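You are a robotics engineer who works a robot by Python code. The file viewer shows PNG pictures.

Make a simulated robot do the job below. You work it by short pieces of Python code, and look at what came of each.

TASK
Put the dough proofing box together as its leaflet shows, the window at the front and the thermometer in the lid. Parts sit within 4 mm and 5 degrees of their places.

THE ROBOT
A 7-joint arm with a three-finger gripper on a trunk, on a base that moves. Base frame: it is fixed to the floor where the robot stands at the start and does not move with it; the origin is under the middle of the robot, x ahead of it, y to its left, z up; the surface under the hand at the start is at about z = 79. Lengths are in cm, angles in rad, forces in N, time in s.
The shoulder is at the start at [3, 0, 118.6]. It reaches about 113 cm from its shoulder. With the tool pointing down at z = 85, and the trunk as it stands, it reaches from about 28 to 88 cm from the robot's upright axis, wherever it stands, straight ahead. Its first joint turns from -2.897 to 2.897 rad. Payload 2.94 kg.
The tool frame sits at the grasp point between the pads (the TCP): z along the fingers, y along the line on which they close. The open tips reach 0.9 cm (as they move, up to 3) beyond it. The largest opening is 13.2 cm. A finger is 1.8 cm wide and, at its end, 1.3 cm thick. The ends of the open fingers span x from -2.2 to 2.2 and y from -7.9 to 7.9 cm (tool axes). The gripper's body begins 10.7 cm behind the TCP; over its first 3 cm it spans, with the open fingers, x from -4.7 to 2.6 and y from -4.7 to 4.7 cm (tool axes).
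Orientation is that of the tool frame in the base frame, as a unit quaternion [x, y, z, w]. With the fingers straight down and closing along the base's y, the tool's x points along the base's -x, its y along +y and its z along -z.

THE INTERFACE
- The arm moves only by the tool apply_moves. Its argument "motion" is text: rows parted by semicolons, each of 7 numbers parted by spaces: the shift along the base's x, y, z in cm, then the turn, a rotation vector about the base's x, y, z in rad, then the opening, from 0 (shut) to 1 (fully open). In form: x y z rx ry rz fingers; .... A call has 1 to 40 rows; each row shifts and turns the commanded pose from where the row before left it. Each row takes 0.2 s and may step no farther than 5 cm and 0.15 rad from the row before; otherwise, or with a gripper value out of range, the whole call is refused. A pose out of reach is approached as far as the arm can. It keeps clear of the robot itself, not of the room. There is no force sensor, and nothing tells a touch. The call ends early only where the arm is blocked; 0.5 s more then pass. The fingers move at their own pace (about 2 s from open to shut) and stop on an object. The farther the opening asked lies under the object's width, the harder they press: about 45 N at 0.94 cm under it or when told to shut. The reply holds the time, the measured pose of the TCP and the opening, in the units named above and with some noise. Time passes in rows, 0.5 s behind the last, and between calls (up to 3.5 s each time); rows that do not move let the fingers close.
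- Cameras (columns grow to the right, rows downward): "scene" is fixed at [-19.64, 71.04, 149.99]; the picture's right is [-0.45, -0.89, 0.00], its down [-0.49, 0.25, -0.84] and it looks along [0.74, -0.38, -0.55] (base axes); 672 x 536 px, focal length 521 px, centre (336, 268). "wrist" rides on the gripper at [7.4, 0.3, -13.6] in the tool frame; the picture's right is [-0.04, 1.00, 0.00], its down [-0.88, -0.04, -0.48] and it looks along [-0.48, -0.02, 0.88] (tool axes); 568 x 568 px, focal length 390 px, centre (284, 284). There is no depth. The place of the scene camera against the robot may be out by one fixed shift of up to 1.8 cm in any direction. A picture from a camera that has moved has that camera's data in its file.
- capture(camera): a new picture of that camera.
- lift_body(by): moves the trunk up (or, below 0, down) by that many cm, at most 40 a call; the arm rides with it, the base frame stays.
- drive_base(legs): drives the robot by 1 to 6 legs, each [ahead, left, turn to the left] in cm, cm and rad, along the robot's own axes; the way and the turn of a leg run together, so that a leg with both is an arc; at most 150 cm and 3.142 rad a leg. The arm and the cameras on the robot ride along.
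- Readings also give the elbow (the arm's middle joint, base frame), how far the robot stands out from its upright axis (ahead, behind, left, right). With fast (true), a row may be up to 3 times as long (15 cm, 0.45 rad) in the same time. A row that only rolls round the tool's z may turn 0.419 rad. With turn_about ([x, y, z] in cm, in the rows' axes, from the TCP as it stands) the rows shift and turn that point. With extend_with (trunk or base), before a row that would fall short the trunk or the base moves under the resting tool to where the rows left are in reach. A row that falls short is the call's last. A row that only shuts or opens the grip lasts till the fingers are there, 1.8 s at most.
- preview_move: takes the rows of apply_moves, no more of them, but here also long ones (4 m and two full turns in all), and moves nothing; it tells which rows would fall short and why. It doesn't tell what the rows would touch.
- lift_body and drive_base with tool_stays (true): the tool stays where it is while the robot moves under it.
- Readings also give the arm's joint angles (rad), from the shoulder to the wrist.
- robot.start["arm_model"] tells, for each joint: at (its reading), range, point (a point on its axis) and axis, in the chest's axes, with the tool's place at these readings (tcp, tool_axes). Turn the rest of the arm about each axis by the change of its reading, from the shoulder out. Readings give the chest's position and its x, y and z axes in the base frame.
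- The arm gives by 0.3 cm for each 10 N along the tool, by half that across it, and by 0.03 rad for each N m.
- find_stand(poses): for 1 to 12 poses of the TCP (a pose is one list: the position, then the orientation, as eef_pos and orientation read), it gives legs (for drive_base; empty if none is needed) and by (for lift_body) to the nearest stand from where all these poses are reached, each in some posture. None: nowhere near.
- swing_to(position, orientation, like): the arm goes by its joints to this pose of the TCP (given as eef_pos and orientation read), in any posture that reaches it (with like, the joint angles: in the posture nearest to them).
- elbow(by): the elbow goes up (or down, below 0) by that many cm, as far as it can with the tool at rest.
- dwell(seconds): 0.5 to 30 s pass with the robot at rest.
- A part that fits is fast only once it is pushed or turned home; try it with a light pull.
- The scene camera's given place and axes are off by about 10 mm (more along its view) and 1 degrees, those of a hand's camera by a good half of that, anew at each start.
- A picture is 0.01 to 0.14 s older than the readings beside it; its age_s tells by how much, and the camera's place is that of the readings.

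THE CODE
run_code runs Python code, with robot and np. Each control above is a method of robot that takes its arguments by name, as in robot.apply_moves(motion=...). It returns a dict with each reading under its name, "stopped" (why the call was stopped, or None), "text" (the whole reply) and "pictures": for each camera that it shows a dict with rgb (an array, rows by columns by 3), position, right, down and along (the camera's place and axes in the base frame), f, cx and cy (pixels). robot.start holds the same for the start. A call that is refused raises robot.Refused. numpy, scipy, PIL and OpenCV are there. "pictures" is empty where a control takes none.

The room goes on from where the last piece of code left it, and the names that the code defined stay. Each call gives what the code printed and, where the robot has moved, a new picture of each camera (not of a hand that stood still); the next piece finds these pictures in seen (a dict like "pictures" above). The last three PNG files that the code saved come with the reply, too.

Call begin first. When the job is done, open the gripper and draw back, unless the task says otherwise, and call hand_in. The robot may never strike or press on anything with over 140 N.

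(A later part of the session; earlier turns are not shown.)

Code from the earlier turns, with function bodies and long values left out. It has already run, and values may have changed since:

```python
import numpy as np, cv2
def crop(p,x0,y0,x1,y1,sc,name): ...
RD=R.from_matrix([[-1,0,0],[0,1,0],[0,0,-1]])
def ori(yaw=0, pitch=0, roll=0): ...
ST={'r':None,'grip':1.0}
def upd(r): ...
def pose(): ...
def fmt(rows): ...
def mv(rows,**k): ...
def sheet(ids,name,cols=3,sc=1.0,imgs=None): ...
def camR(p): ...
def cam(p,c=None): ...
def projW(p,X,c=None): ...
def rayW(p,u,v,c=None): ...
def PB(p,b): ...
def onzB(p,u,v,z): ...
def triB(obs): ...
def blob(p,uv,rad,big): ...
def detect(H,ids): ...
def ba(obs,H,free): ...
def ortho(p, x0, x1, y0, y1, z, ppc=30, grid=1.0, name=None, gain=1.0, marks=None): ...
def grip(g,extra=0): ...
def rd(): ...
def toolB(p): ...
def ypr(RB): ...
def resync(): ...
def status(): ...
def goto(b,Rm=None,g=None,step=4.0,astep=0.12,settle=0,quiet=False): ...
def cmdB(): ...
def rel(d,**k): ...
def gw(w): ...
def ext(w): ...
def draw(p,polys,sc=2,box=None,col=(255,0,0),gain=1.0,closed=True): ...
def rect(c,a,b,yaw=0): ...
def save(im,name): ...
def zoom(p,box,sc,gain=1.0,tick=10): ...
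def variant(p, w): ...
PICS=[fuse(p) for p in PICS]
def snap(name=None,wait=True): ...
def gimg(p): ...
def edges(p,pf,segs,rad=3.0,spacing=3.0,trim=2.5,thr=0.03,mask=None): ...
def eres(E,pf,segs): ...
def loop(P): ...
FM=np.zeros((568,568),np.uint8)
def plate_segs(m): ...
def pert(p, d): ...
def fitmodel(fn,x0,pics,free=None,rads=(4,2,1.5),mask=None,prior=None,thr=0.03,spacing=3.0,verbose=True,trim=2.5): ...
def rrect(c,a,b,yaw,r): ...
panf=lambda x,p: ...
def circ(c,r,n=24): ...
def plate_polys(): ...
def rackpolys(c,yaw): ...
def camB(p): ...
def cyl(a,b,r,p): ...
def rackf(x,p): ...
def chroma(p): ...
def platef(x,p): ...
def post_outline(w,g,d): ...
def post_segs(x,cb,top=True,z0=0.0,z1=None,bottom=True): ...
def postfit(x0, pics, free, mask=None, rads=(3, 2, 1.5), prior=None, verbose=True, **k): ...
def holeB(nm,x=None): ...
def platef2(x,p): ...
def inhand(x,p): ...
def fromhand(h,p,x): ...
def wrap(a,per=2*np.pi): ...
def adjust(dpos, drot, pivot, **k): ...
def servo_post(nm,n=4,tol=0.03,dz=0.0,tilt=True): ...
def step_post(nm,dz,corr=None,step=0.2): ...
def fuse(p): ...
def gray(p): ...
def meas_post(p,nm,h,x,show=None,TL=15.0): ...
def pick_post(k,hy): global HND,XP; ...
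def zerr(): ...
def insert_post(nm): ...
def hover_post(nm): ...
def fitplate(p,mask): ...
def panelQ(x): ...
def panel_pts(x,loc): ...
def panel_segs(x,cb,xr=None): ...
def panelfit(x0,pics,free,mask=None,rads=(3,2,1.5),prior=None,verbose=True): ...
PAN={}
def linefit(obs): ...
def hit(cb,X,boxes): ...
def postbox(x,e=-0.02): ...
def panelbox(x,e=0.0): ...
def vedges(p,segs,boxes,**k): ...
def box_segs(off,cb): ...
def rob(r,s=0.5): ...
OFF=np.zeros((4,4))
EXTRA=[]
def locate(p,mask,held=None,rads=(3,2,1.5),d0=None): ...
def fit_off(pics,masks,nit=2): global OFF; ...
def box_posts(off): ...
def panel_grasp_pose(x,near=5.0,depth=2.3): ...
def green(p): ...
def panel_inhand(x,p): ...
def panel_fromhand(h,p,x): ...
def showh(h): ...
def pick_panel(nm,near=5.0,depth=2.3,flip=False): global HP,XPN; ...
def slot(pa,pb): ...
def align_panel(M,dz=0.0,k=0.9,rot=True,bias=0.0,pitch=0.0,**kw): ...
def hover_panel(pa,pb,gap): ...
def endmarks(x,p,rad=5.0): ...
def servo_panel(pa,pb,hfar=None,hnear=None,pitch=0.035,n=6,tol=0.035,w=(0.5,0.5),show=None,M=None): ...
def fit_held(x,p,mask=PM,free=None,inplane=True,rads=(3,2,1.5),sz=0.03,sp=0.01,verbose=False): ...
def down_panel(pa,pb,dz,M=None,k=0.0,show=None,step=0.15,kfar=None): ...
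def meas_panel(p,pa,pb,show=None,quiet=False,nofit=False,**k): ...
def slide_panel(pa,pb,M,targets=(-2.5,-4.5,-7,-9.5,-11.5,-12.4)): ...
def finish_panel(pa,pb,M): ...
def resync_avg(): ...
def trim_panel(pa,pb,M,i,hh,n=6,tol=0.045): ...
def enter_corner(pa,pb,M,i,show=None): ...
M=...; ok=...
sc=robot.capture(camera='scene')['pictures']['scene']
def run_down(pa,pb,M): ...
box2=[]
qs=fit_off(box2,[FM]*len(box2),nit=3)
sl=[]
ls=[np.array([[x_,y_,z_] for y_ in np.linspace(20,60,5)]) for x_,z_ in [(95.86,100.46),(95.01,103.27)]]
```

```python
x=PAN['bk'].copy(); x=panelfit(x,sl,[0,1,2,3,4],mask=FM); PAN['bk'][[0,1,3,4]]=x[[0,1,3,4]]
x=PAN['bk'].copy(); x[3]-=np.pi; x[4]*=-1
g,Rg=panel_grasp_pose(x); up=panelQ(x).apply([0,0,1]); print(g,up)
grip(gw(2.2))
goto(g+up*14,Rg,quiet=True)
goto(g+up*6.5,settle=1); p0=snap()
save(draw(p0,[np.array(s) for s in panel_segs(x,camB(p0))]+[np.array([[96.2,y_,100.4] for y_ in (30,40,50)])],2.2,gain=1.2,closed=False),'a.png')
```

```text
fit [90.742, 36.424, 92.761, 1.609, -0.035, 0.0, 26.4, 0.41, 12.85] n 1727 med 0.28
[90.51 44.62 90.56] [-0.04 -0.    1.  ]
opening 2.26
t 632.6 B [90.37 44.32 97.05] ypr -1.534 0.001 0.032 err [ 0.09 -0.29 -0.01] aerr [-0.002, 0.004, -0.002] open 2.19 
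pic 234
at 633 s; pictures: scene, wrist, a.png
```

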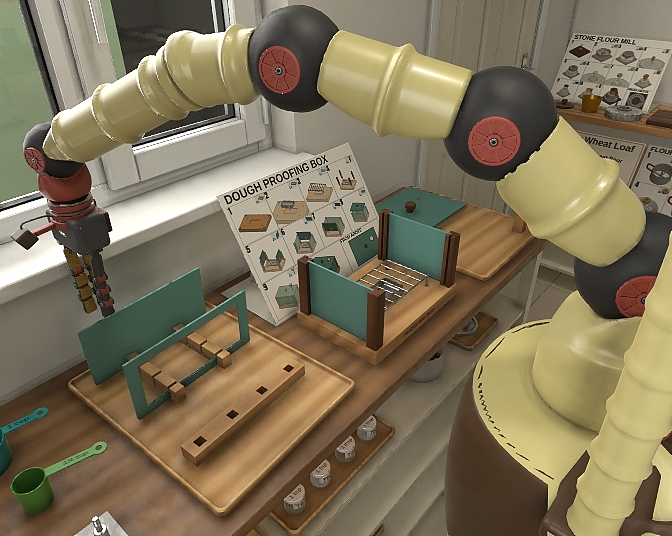

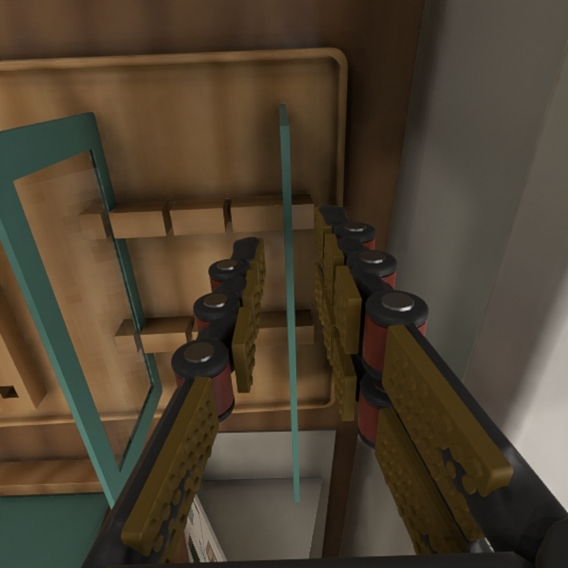

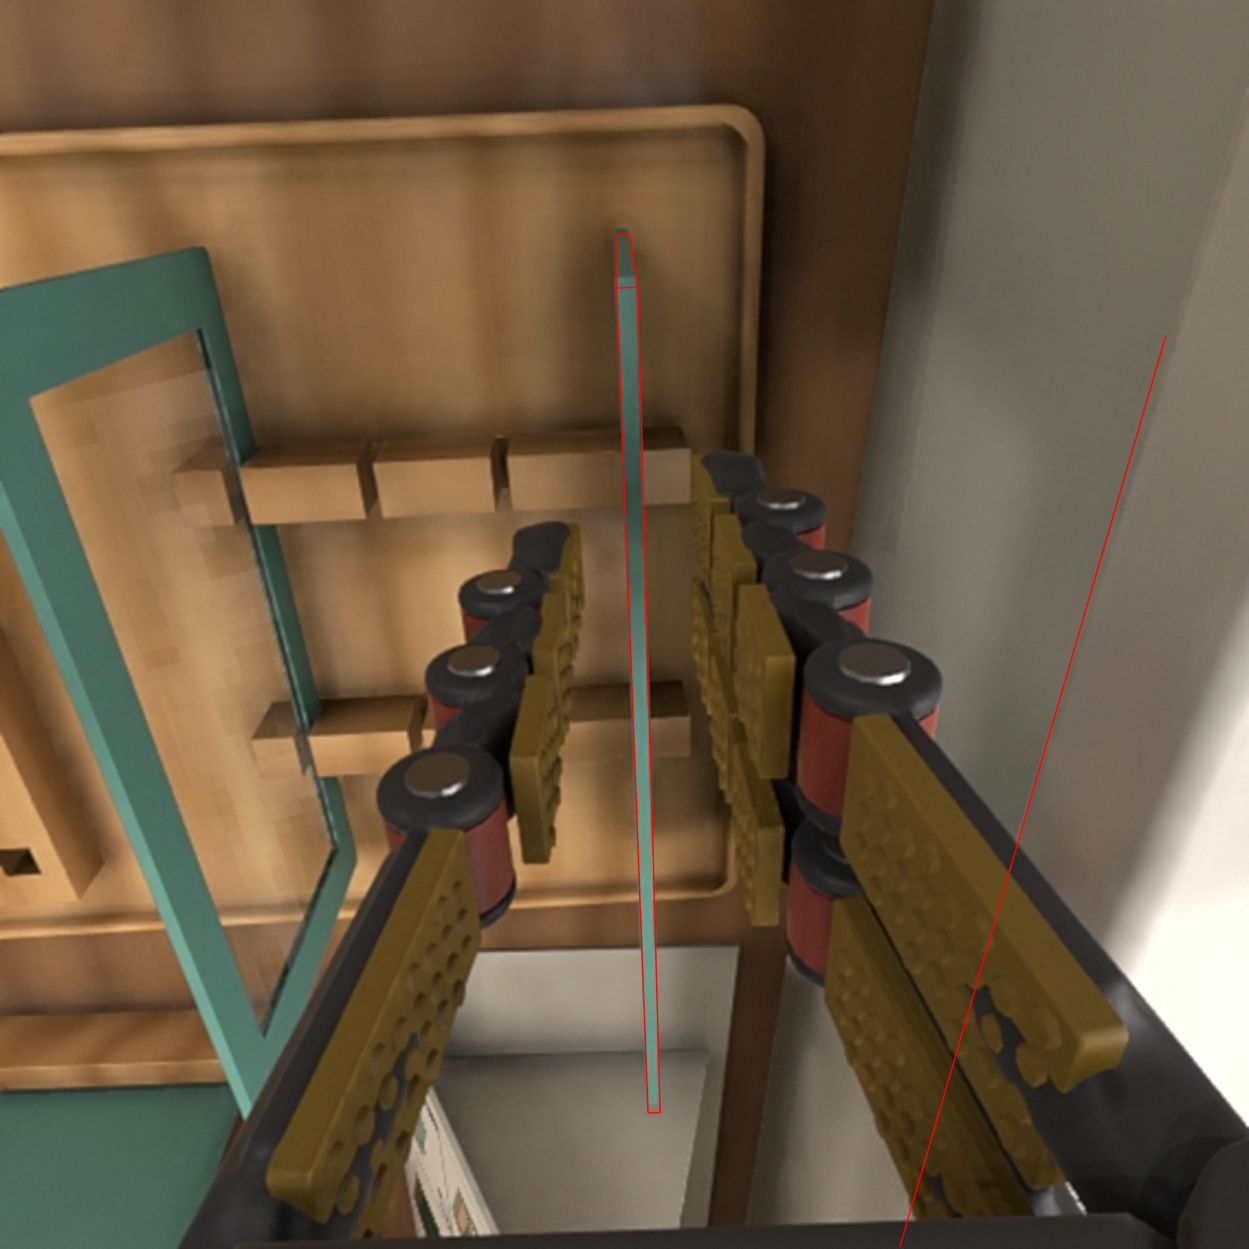

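```python
PAN['bk'][1]+=0.15
xx=PAN['bk'].copy(); xx[3]-=np.pi; xx[4]*=-1
print(np.round(fit_held(xx,p0,mask=None,verbose=True),3).tolist())
pick_panel('bk',flip=True)
```

```text
[([282.2, 104.5], np.float64(0.047)), ([284.8, 125.9], np.float64(0.092)), ([297.0, 502.3], np.float64(0.05))] [-2.2  0.5  2.4 -3.1  0.1 -0.1]
[([282.1, 104.6], np.float64(0.047)), ([284.7, 125.9], np.float64(0.092)), ([297.0, 502.3], np.float64(0.05))] [-2.2  0.5  2.5 -3.2  0.  -0.1]
[90.728, 36.6, 92.765, -1.532, 0.029, 0.0, 26.4, 0.42, 12.85]
pic 235
[90.716, 36.596, 92.774, -1.532, 0.029, 0.0, 26.4, 0.422, 12.85]
t 635.2 B [90.62 44.52 90.49] ypr -1.534 0.001 0.032 err [ 0.15 -0.37  0.01] aerr [-0.001, -0.003, -0.001] open 2.19 
pic 236
rel [-0.09  0.06 -0.04] [0.0016, 0.0013, 0.0009]
pic 237
rel [ 0.06 -0.07 -0.11] [0.0018, 0.0001, 0.0013]
inhand pos [-8.268, 0.068, -2.207] rot(roll,pitch,yaw) [0.0, -0.0018, 0.0013]
opening 0.99
opening 0.38
pic 238
inhand pos [-8.2, 0.026, -2.249] rot(roll,pitch,yaw) [0.0052, -0.0004, 0.0056]
t 641.6 B [90.34 44.48 94.44] ypr -1.534 -0.001 0.028 err [ 0.1  -0.46 -0.03] aerr [-0.001, -0.0, -0.002] open 0.38 
pic 239
inhand pos [-8.198, 0.04, -2.249] rot(roll,pitch,yaw) [0.0034, -0.0001, 0.006]
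at 642 s; pictures: scene, wrist, a.png
```

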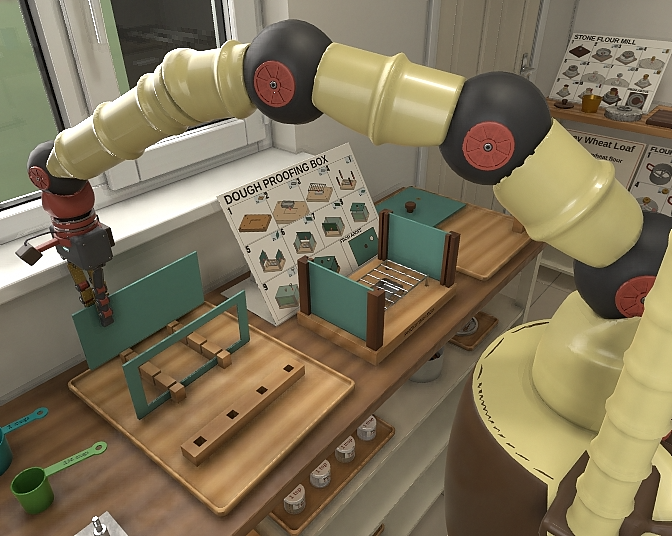

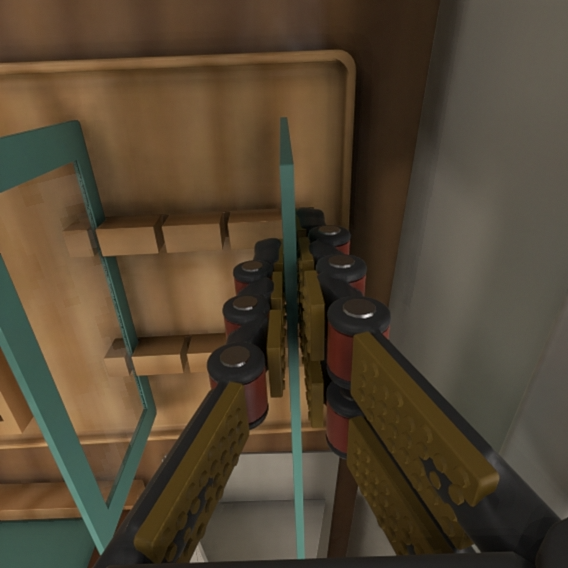

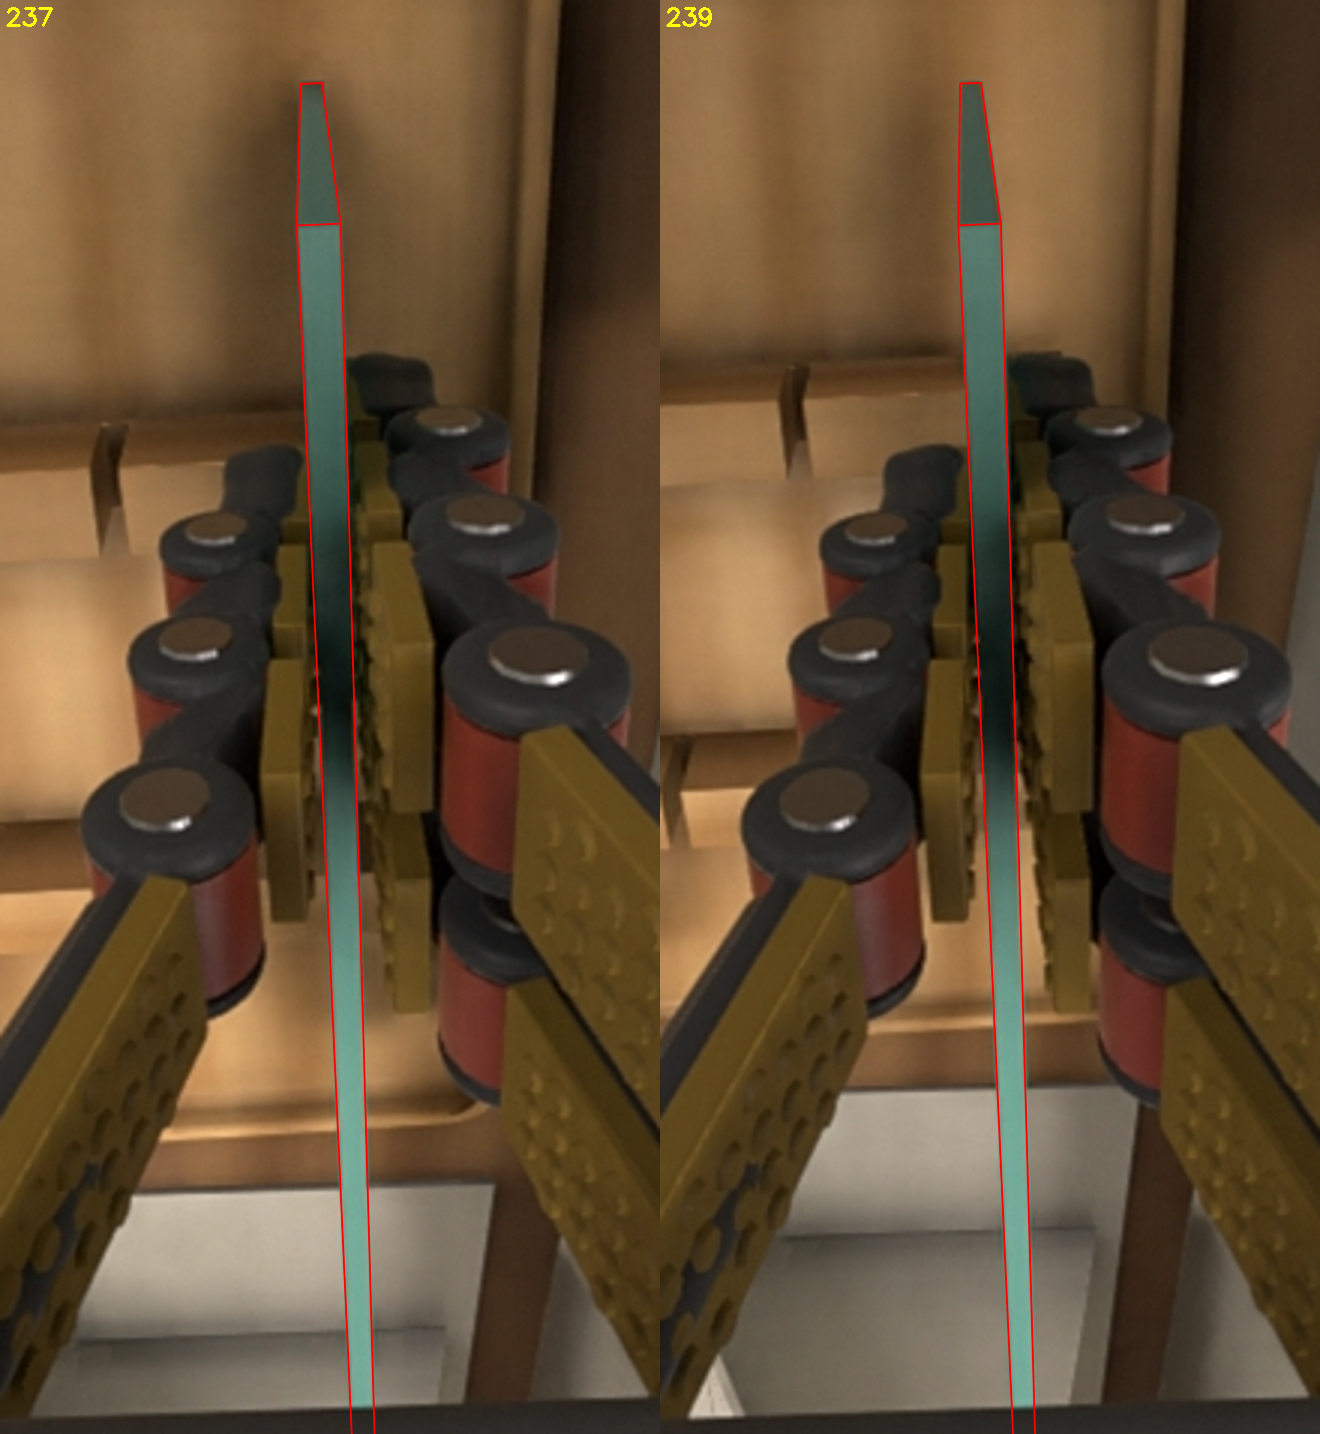

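```python
b=cmdB(); goto([86.5,b[1],100],ori(-1.532,0,0),step=2,quiet=True)
goto([84,b[1],110],step=2.5,quiet=True)
t,Rt=hover_panel('BL','BR',3.0); print(t)
goto([t[0],40,110],Rt,step=3,quiet=True)
goto([t[0],t[1],110],step=3,quiet=True)
t,Rt=hover_panel('BL','BR',1.5); goto(t,Rt,step=1.0,settle=2); ST['dloc']=np.zeros(6); XPN[7]=0.39
p=snap(); M=meas_panel(p,'BL','BR',show='a.png')
sc=robot.capture(camera='scene')['pictures']['scene']; crop(sc,280,130,420,290,7,'b.png')
```

```text
[ 73.05   4.73 109.15]
t 650.8 B [ 73.16   4.31 107.76] ypr -1.581 -0.002 -0.001 err [ 0.11 -0.42  0.11] aerr [0.002, -0.002, -0.004] open 0.38 
pic 240
lat [0.08, -0.033] gap [0.35, -0.091] h [1.68, 1.59] roll 0.0029 pitch 0.0034 | n 766 med 0.16 [-0.07  0.    0.07] | inhand pos [-8.177, 0.052, -2.249] rot(roll,pitch,yaw) [0.0012, 0.0015, 0.0054]
at 651 s; pictures: scene, wrist, a.png, b.png
```

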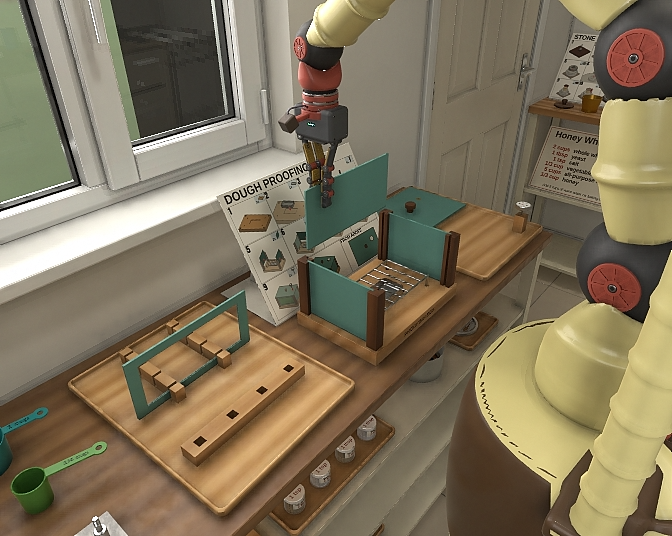

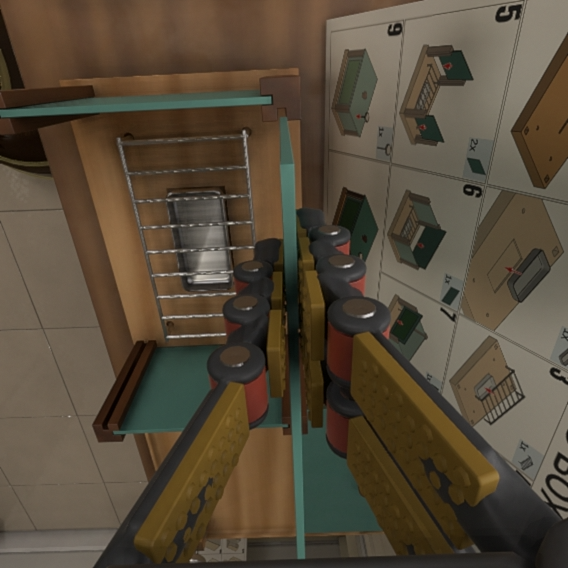

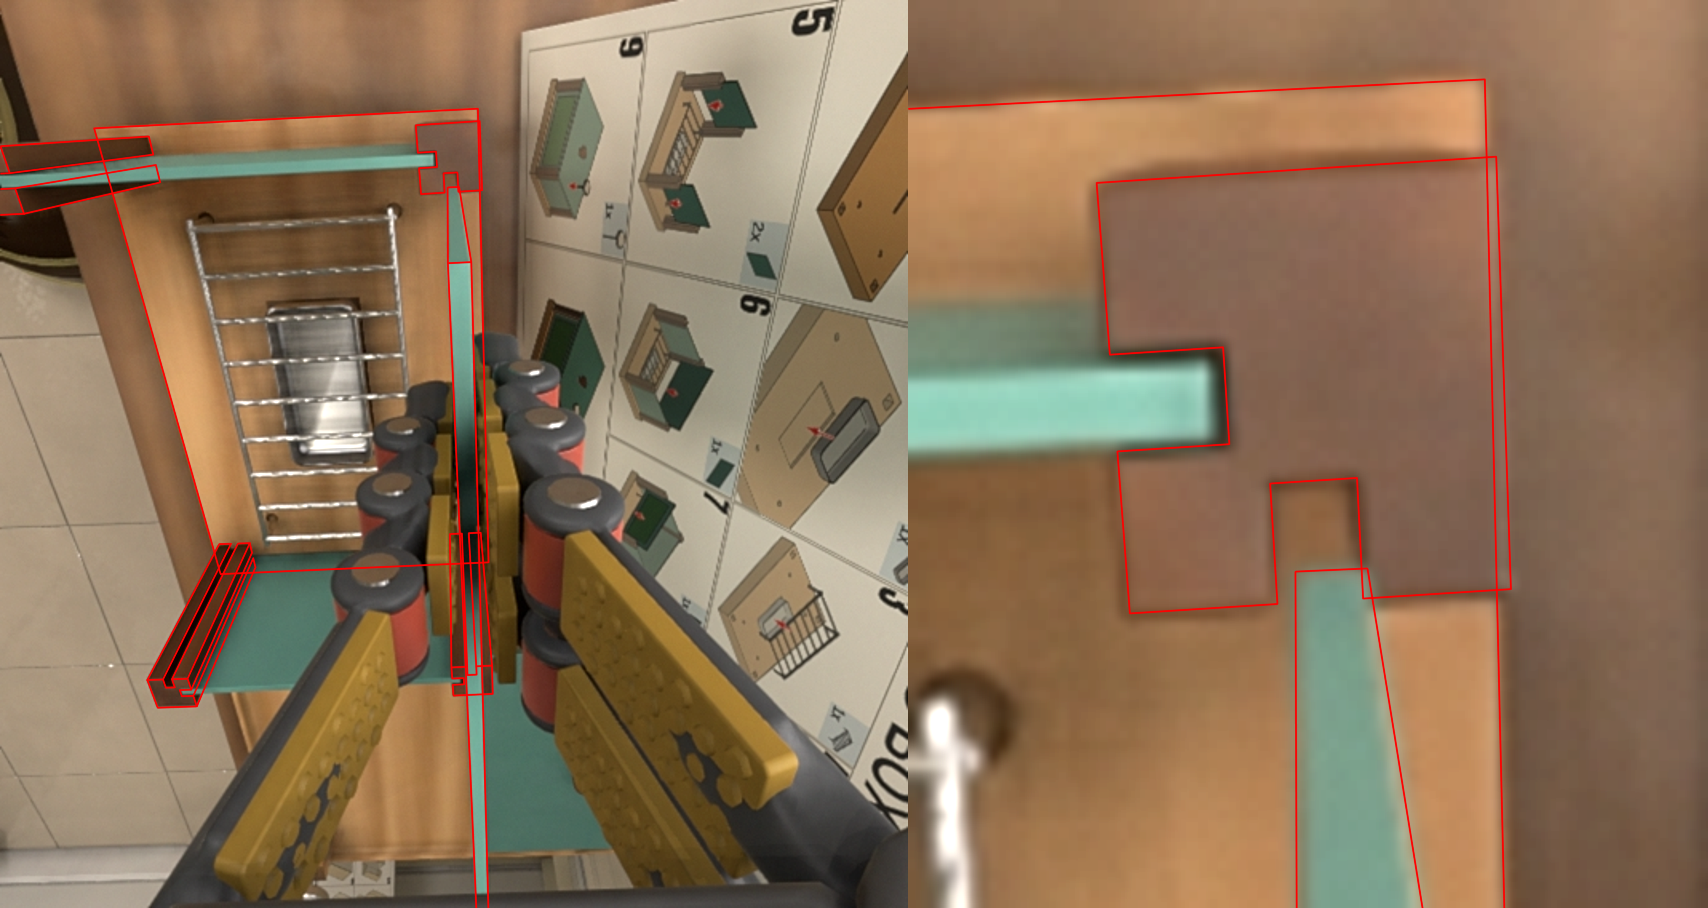

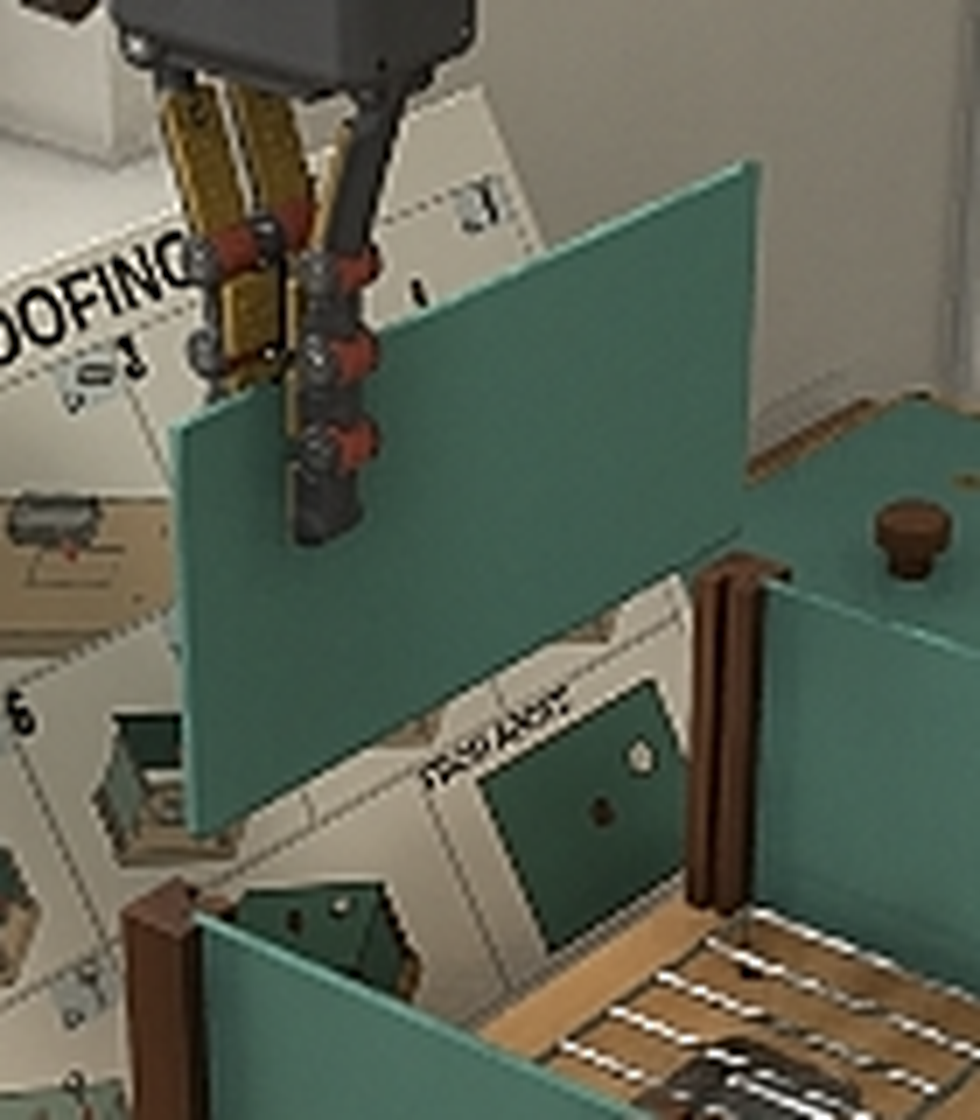

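```python
HP=M['hand']
def trim_panel(pa,pb,M,i,hh,n=7,tol=0.045):
    gt=0.2 if i else 0.14
    for it in range(n):
        g=(M['gap'][1]-gt) if i else (gt-M['gap'][0]); dz=hh-M['h'][i]
        if abs(M['lat'][i])<tol and abs(M['lat'][1-i])<(0.25 if i else 0.16) and abs(g)<0.09 and abs(dz)<0.12: return M,True
        dl=M['lat'][1]-M['lat'][0]; L=M['x'][6]
        dyaw=-dl/L*0.7 if abs(dl)>0.12 else 0.0
        dp=-M['n']*M['lat'][i]*0.7+M['u']*g*0.7+[0,0,dz*0.8]
        adjust(dp,[0,0,dyaw],M['cf'] if i else M['cn'],settle=2,quiet=True,step=0.2)
        M=meas_panel(snap(),pa,pb)
    return M,False
M,ok=servo_panel('BL','BR',hfar=0.4,pitch=0.024,M=M,n=3,tol=0.06)
M,ok=enter_corner('BL','BR',M,1,show='a.png'); print('far',ok)
sc=robot.capture(camera='scene')['pictures']['scene']; crop(sc,290,190,410,280,11,'b.png')
```

```text
pic 241
lat [0.061, -0.05] gap [0.113, 0.151] h [1.0, 0.46] roll 0.0008 pitch 0.0204 | n 780 med 0.16 [ 0.02 -0.13  0.1 ] | inhand pos [-8.176, 0.054, -2.249] rot(roll,pitch,yaw) [0.0007, 0.0015, 0.0054]
pic 242
lat [-0.064, 0.052] gap [0.192, 0.073] h [0.97, 0.37] roll 0.0006 pitch 0.0227 | n 771 med 0.16 [-0.08  0.01  0.08] | inhand pos [-8.177, 0.055, -2.249] rot(roll,pitch,yaw) [0.001, 0.0014, 0.0054]
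pic 243
lat [-0.161, -0.042] gap [0.078, 0.187] h [0.82, 0.25] roll -0.0018 pitch 0.0216 | n 788 med 0.17 [-0.01 -0.16  0.18] | inhand pos [-8.179, 0.056, -2.249] rot(roll,pitch,yaw) [-0.0007, 0.0007, 0.0054]
pic 244
lat [-0.089, 0.006] gap [0.09, 0.175] h [0.11, -0.49] roll -0.0027 pitch 0.0227 | n 790 med 0.18 [-0.03  0.01  0.09] | inhand pos [-8.178, 0.056, -2.249] rot(roll,pitch,yaw) [0.0, 0.0015, 0.0054]
   zerr -0.04 -0.03
far True
at 658 s; pictures: scene, wrist, a.png, b.png
```

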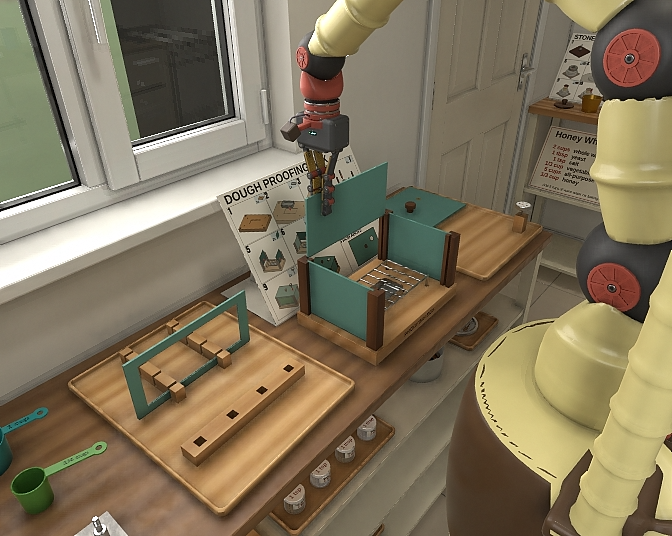

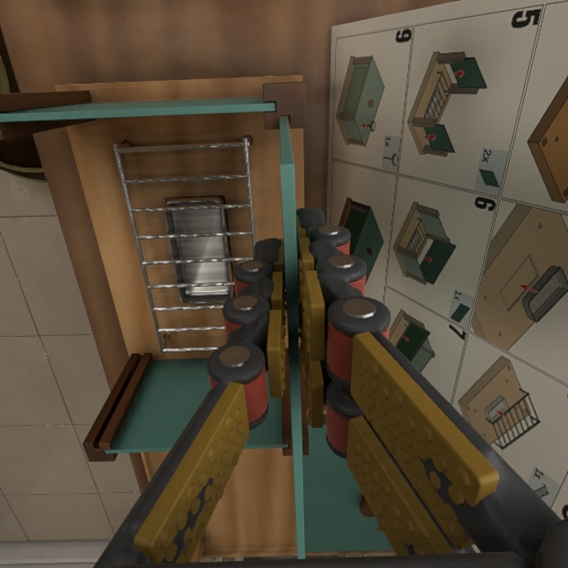

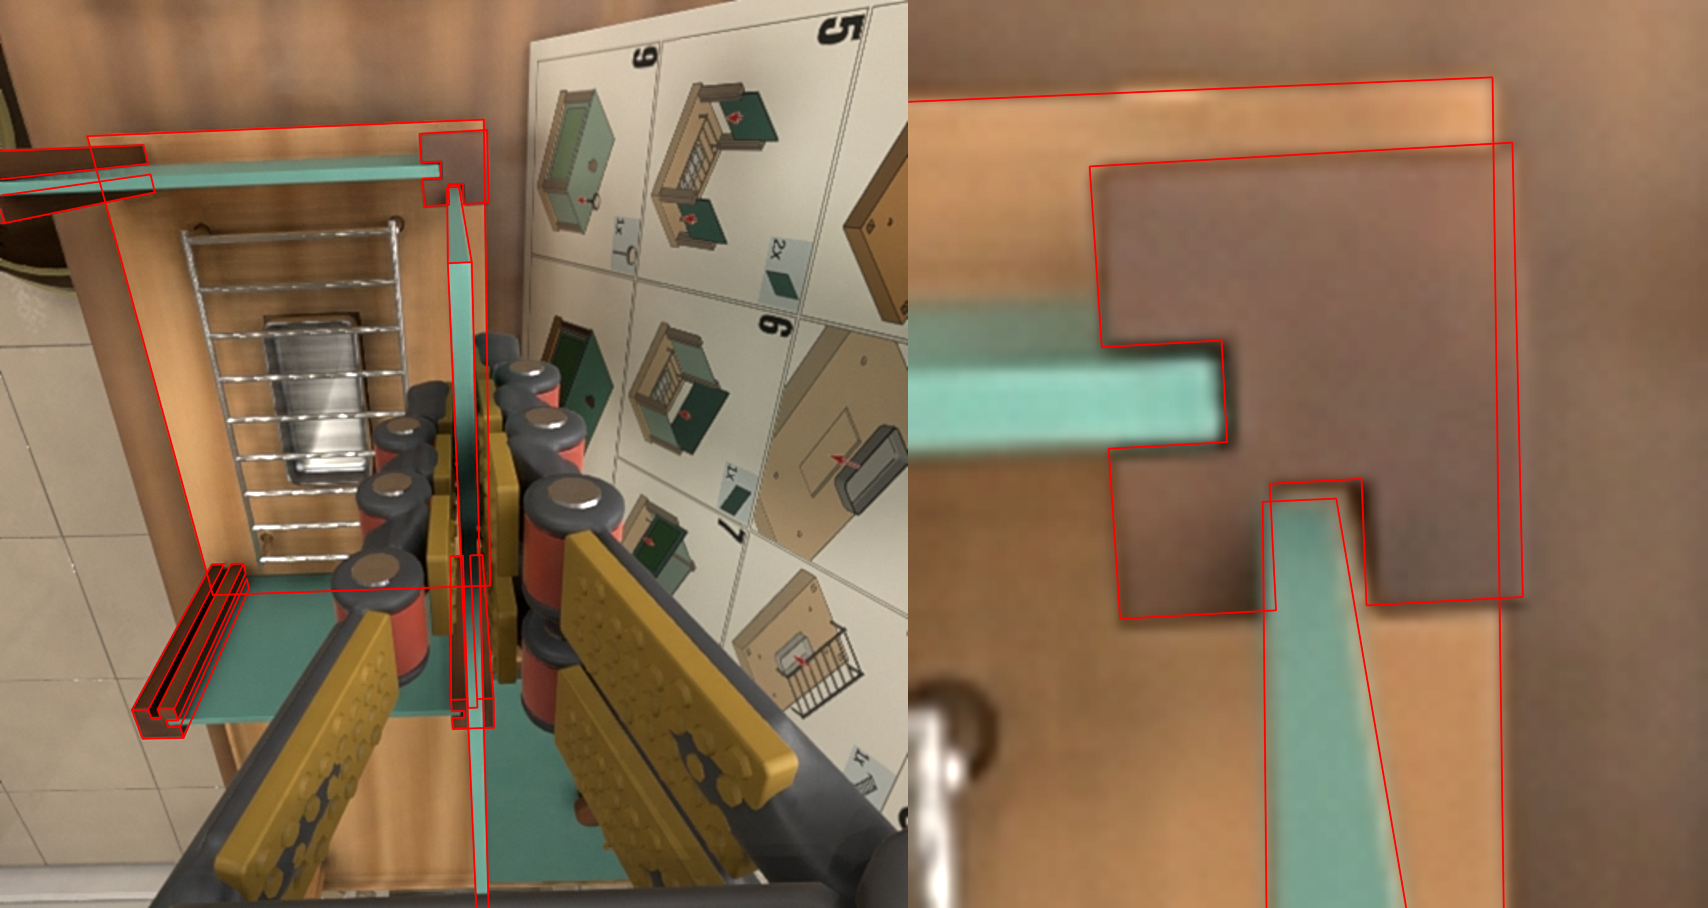

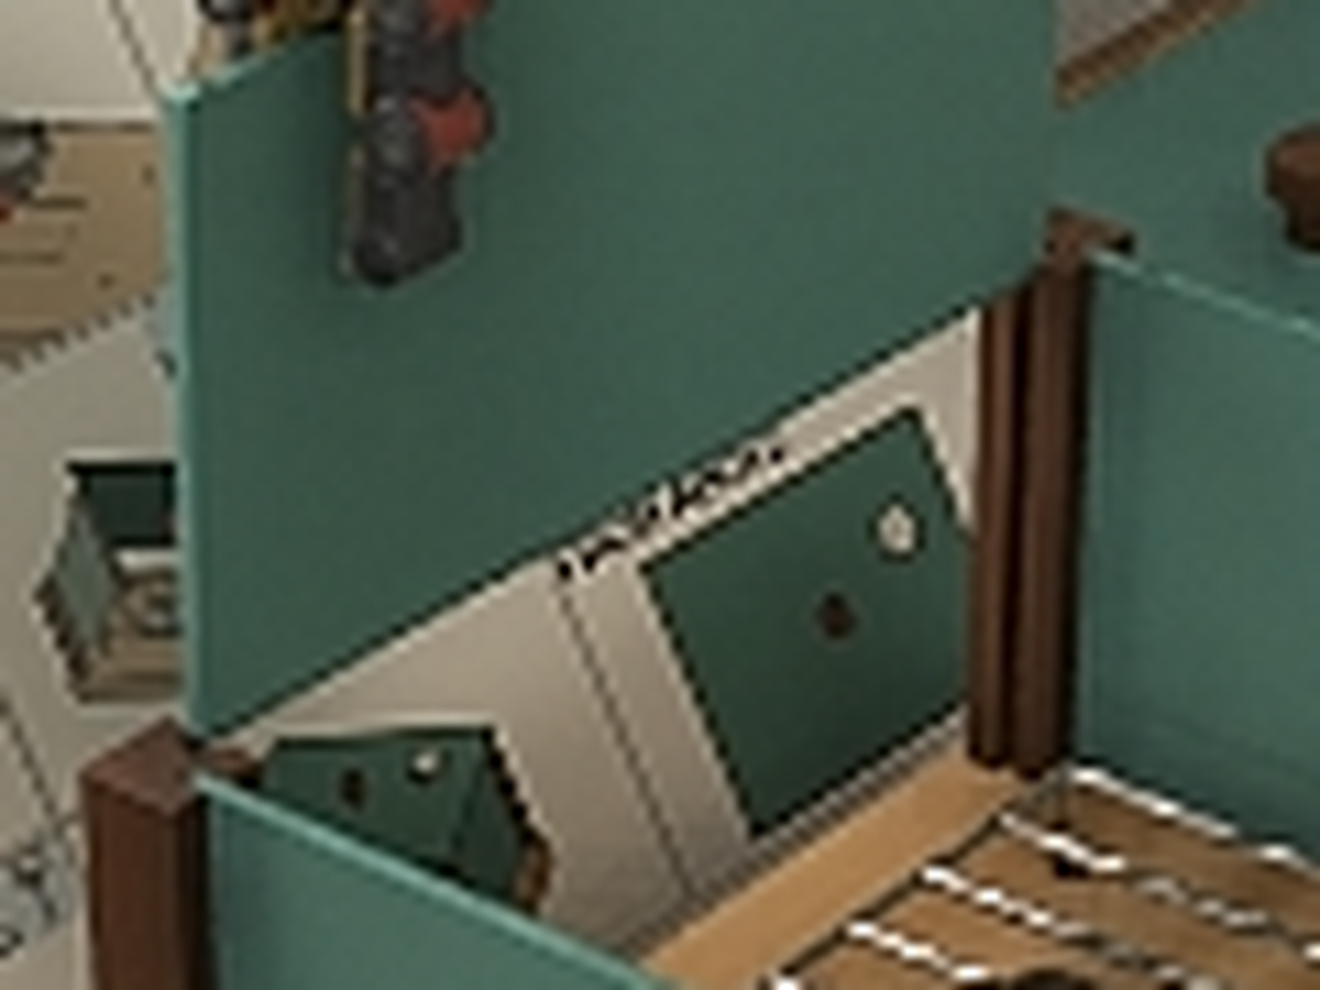

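```python
M,ok=enter_corner('BL','BR',M,0,show='a.png'); print('near',ok)
sc=robot.capture(camera='scene')['pictures']['scene']; crop(sc,290,190,410,280,11,'b.png')
```

```text
pic 245
lat [-0.044, 0.058] gap [0.133, 0.131] h [0.1, -0.46] roll -0.0023 pitch 0.0212 | n 796 med 0.18 [0.03 0.02 0.01] | inhand pos [-8.178, 0.056, -2.249] rot(roll,pitch,yaw) [0.0004, 0.0009, 0.0054]
pic 246
lat [-0.004, 0.084] gap [0.05, 0.216] h [-0.26, -0.89] roll -0.0028 pitch 0.0237 | n 795 med 0.18 [-0.01  0.    0.05] | inhand pos [-8.177, 0.056, -2.249] rot(roll,pitch,yaw) [-0.0001, 0.0024, 0.0053]
   zerr -0.02 -0.00
near True
at 660 s; pictures: scene, wrist, a.png, b.png
```

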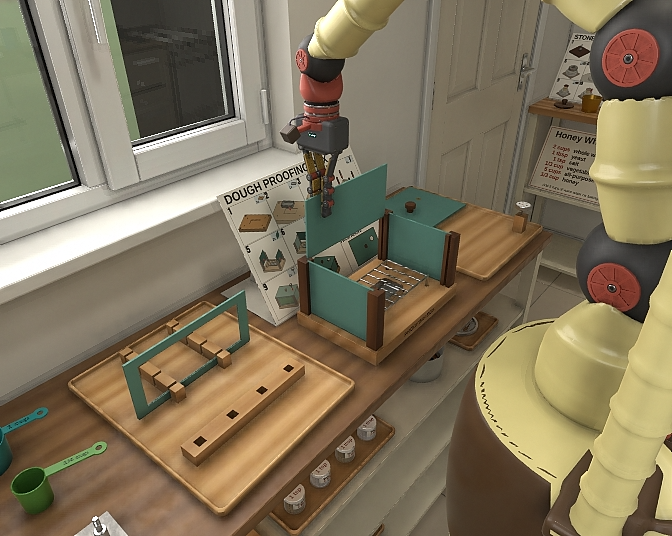

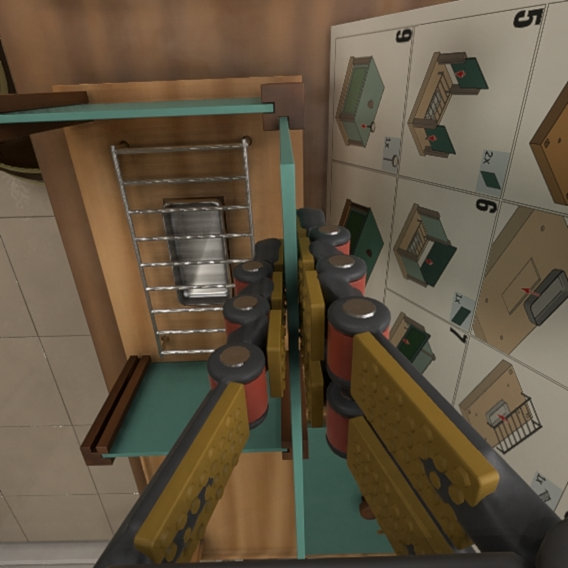

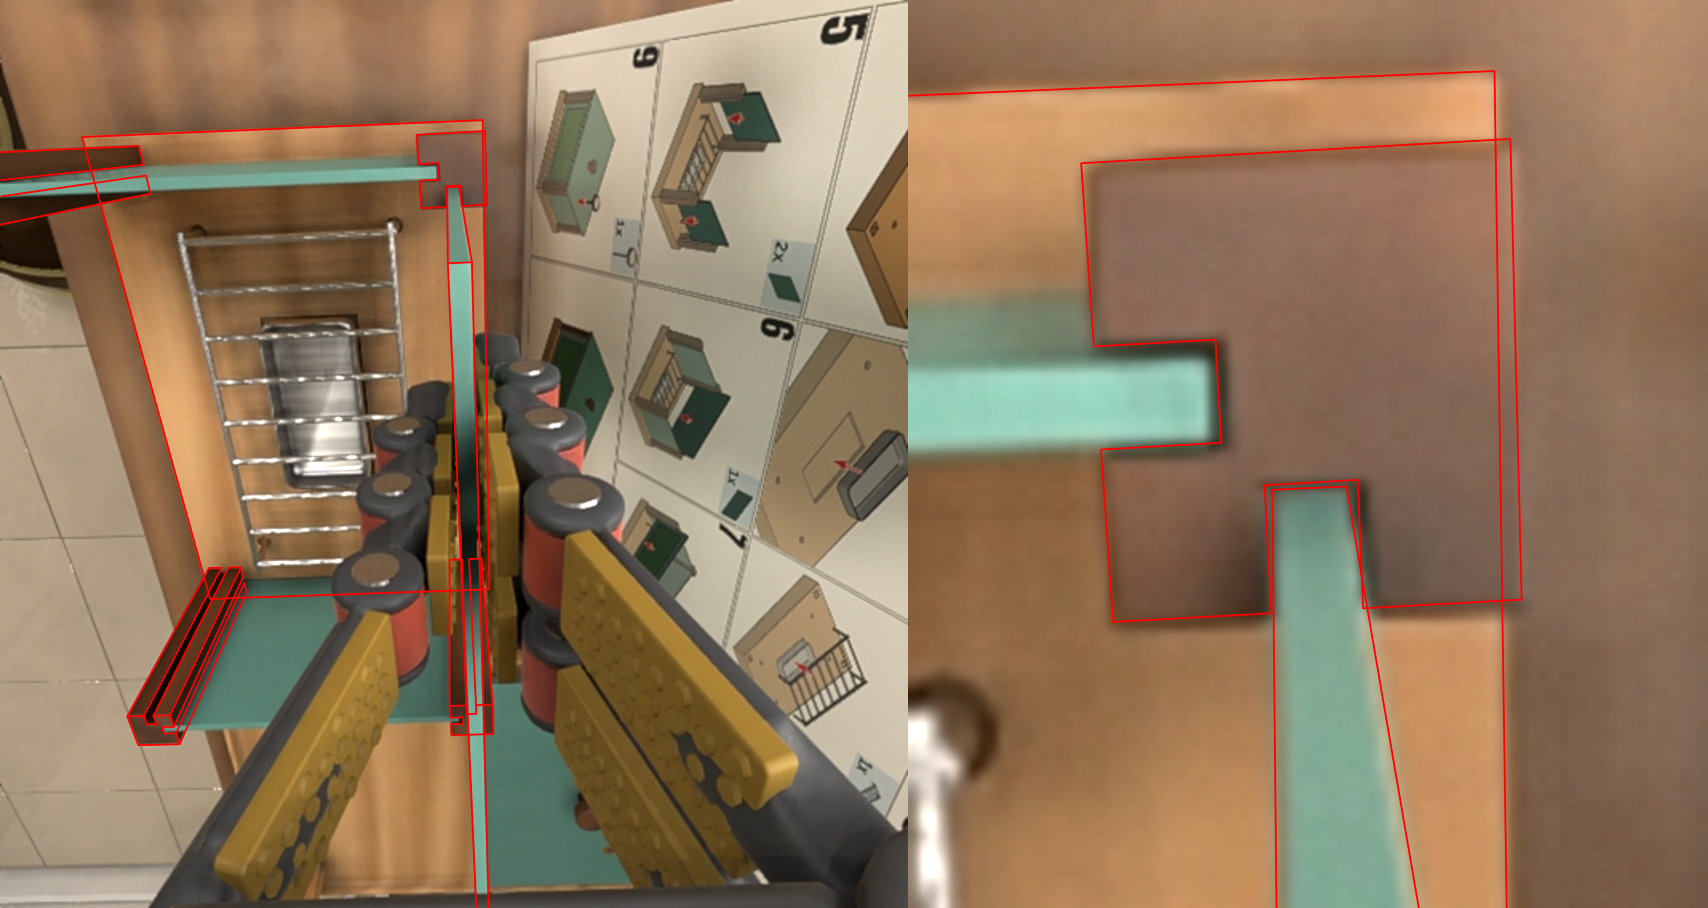

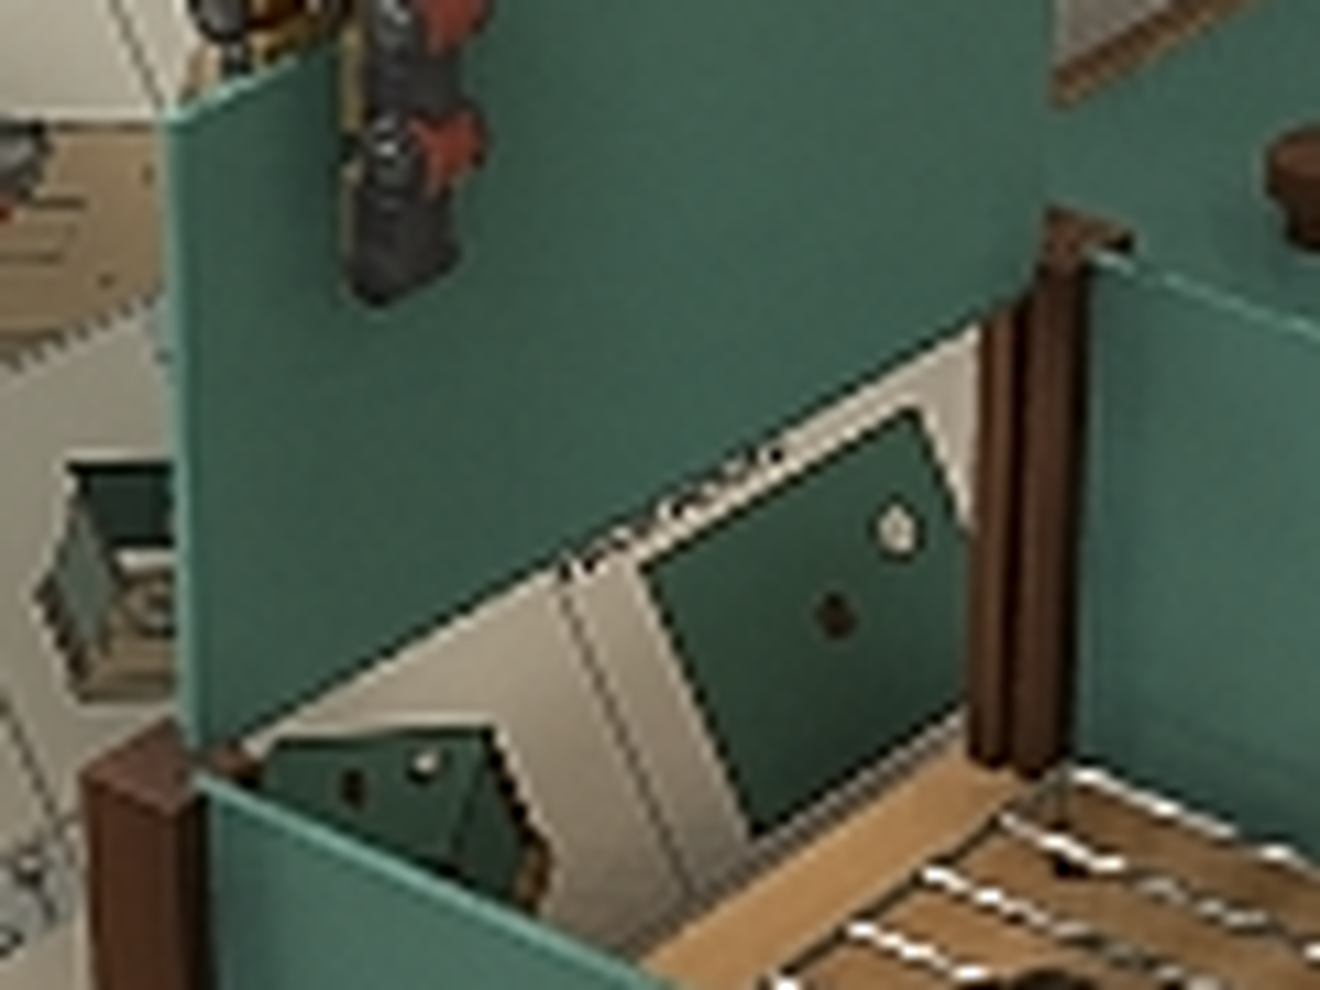

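```python
rel(M['u']*0.05+[0,0,-0.45],step=0.15,settle=1,quiet=True); M=meas_panel(snap(),'BL','BR',nofit=True); print(zerr())
assert zerr()<0.25 and M['h'][0]<-0.55
run_down('BL','BR',M)
```

```text
pic 247
lat [0.024, 0.121] gap [0.233, 0.032] h [-0.75, -1.33] roll -0.0016 pitch 0.0220 | n 814 med 0.19 [ 0.05 -0.08  0.02] | top marks [0.1]
0.10987793053276107
pic 248
lat [0.001, 0.113] gap [0.206, 0.059] h [-1.34, -1.93] roll -0.0003 pitch 0.0223 | n 829 med 0.16 [-0.04  0.01  0.12] | top marks [0.1]
pic 249
lat [0.055, 0.035] gap [0.076, 0.182] h [-1.72, -1.66] roll 0.0004 pitch -0.0024 | n 820 med 0.17 [-0.04  0.08  0.08] | top marks [0.1]
pic 250
lat [0.004, -0.022] gap [0.134, 0.125] h [-2.46, -2.39] roll -0.0001 pitch -0.0024 | n 832 med 0.19 [-0.03  0.09  0.1 ] | top marks [0.1]
   zerr 0.09 0.09
pic 251
lat [-0.04, -0.055] gap [0.086, 0.173] h [-4.61, -4.54] roll 0.0004 pitch -0.0024 | n 862 med 0.17 [ 0.   -0.11  0.02] | top marks [0.1]
   zerr 0.06 0.08
pic 252
lat [0.024, -0.007] gap [0.093, 0.166] h [-7.07, -7.0] roll -0.0006 pitch -0.0025 | n 913 med 0.18 [0.01 0.09 0.06] | top marks [0.1]
   zerr -0.01 -0.00
pic 253
lat [0.007, -0.02] gap [0.085, 0.174] h [-9.46, -9.4] roll 0.0003 pitch -0.0023 | n 894 med 0.18 [-0.01 -0.07  0.04] | top marks [0.2]
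   zerr 0.04 0.04
pic 254
lat [0.009, -0.021] gap [0.124, 0.134] h [-11.58, -11.54] roll -0.0005 pitch -0.0015 | n 842 med 0.17 [-0.07  0.05  0.06] | top marks [0.2]
   zerr -0.01 -0.00
pic 255
lat [-0.015, -0.043] gap [0.15, 0.108] h [-12.45, -12.41] roll -0.0011 pitch -0.0013 | n 811 med 0.17 [ 0.03 -0.1   0.01] | top marks [-0.1]
   zerr -0.03 -0.03
pic 256
lat [0.018, -0.026] gap [0.168, 0.09] h [-12.94, -12.89] roll 0.0002 pitch -0.0021 | n 839 med 0.17 [-0.03  0.03  0.05] | top marks [-0.4]
   zerr 0.12
pic 257
lat [0.044, -0.002] gap [0.193, 0.065] h [-12.98, -12.93] roll -0.0000 pitch -0.0021 | n 844 med 0.17 [-0.04  0.03  0.02] | top marks [-0.5]
   zerr 0.36
opening 0.97
opening 2.21
pic 258
pic 259
at 685 s; pictures: scene, wrist
```

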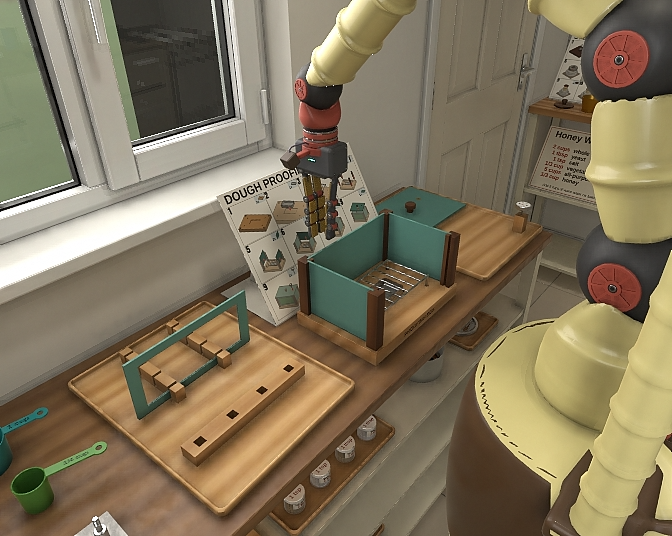

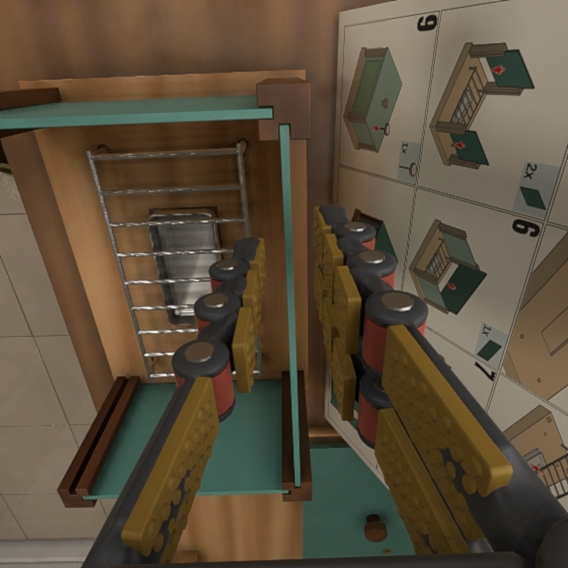

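```python
goto([70,5,108],g=1.0,quiet=True)
box3=[]
for b,yaw,pit in [([60,3,108],-1.57,-0.2),([60,-12,106],-1.57,-0.15),([62,-3.5,110],0,-0.15),([58,8,104],0,-0.2),([58,-15,104],0,-0.2)]:
    goto(b,ori(yaw,pit),settle=1,quiet=True); box3.append(snap())
qs=fit_off(box3,[FM]*len(box3),nit=3)
goto([60,30,106],ori(0,0),quiet=True)
goto([62,40,96],ori(0,0.55),settle=1,quiet=True); pw=snap()
x=panelfit(PAN['win'],[pw,PICS[230],PICS[233],PICS[234]],[0,1,2,3,4],mask=None)
PAN['win'][[0,1,3,4]]=x[[0,1,3,4]]
# rectify onto the panel's near face
ppc=50; A,Z=np.meshgrid(14-(np.arange(28*ppc)+.5)/ppc,1-(np.arange(15*ppc)+.5)/ppc)
P=panel_pts(x,np.stack([A,np.full_like(A,0.2),Z],-1).reshape(-1,3)); uv=PB(pw,P).reshape(A.shape+(2,)).astype(np.float32)-.5
im=cv2.remap(pw['rgb'],uv[...,0],uv[...,1],cv2.INTER_CUBIC)
for k in range(15): cv2.line(im,(0,k*ppc),(12,k*ppc),(255,255,0),1); cv2.putText(im,str(k-1),(14,k*ppc+4),0,0.4,(255,255,0),1)
save(im,'a.png')
```

```text
pic 260
pic 261
pic 262
pic 263
pic 264
['FR', 'BR', 'BL', 'FL'] [[-0.001, 0.035, -0.013, -0.027], [-0.0, 0.048, 0.006, -0.027], [-0.058, 0.014, -0.003, -0.027], [-0.004, 0.014, 0.004, -0.027]]
[[0.01, -0.09, -0.02, -0.07, 0.04, -0.08], [0.04, -0.02, -0.16, 0.07, -0.06, 0.05], [0.01, -0.04, -0.07, -0.03, 0.08, 0.12], [-0.1, -0.05, 0.02, 0.22, -0.1, 0.07], [0.05, 0.03, -0.07, -0.14, -0.24, 0.08]]
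pic 265
fit [77.242, 36.085, 92.732, 1.61, -0.025, 0.0, 26.4, 0.41, 12.85] n 1815 med 0.18
at 706 s; pictures: scene, wrist, a.png
```

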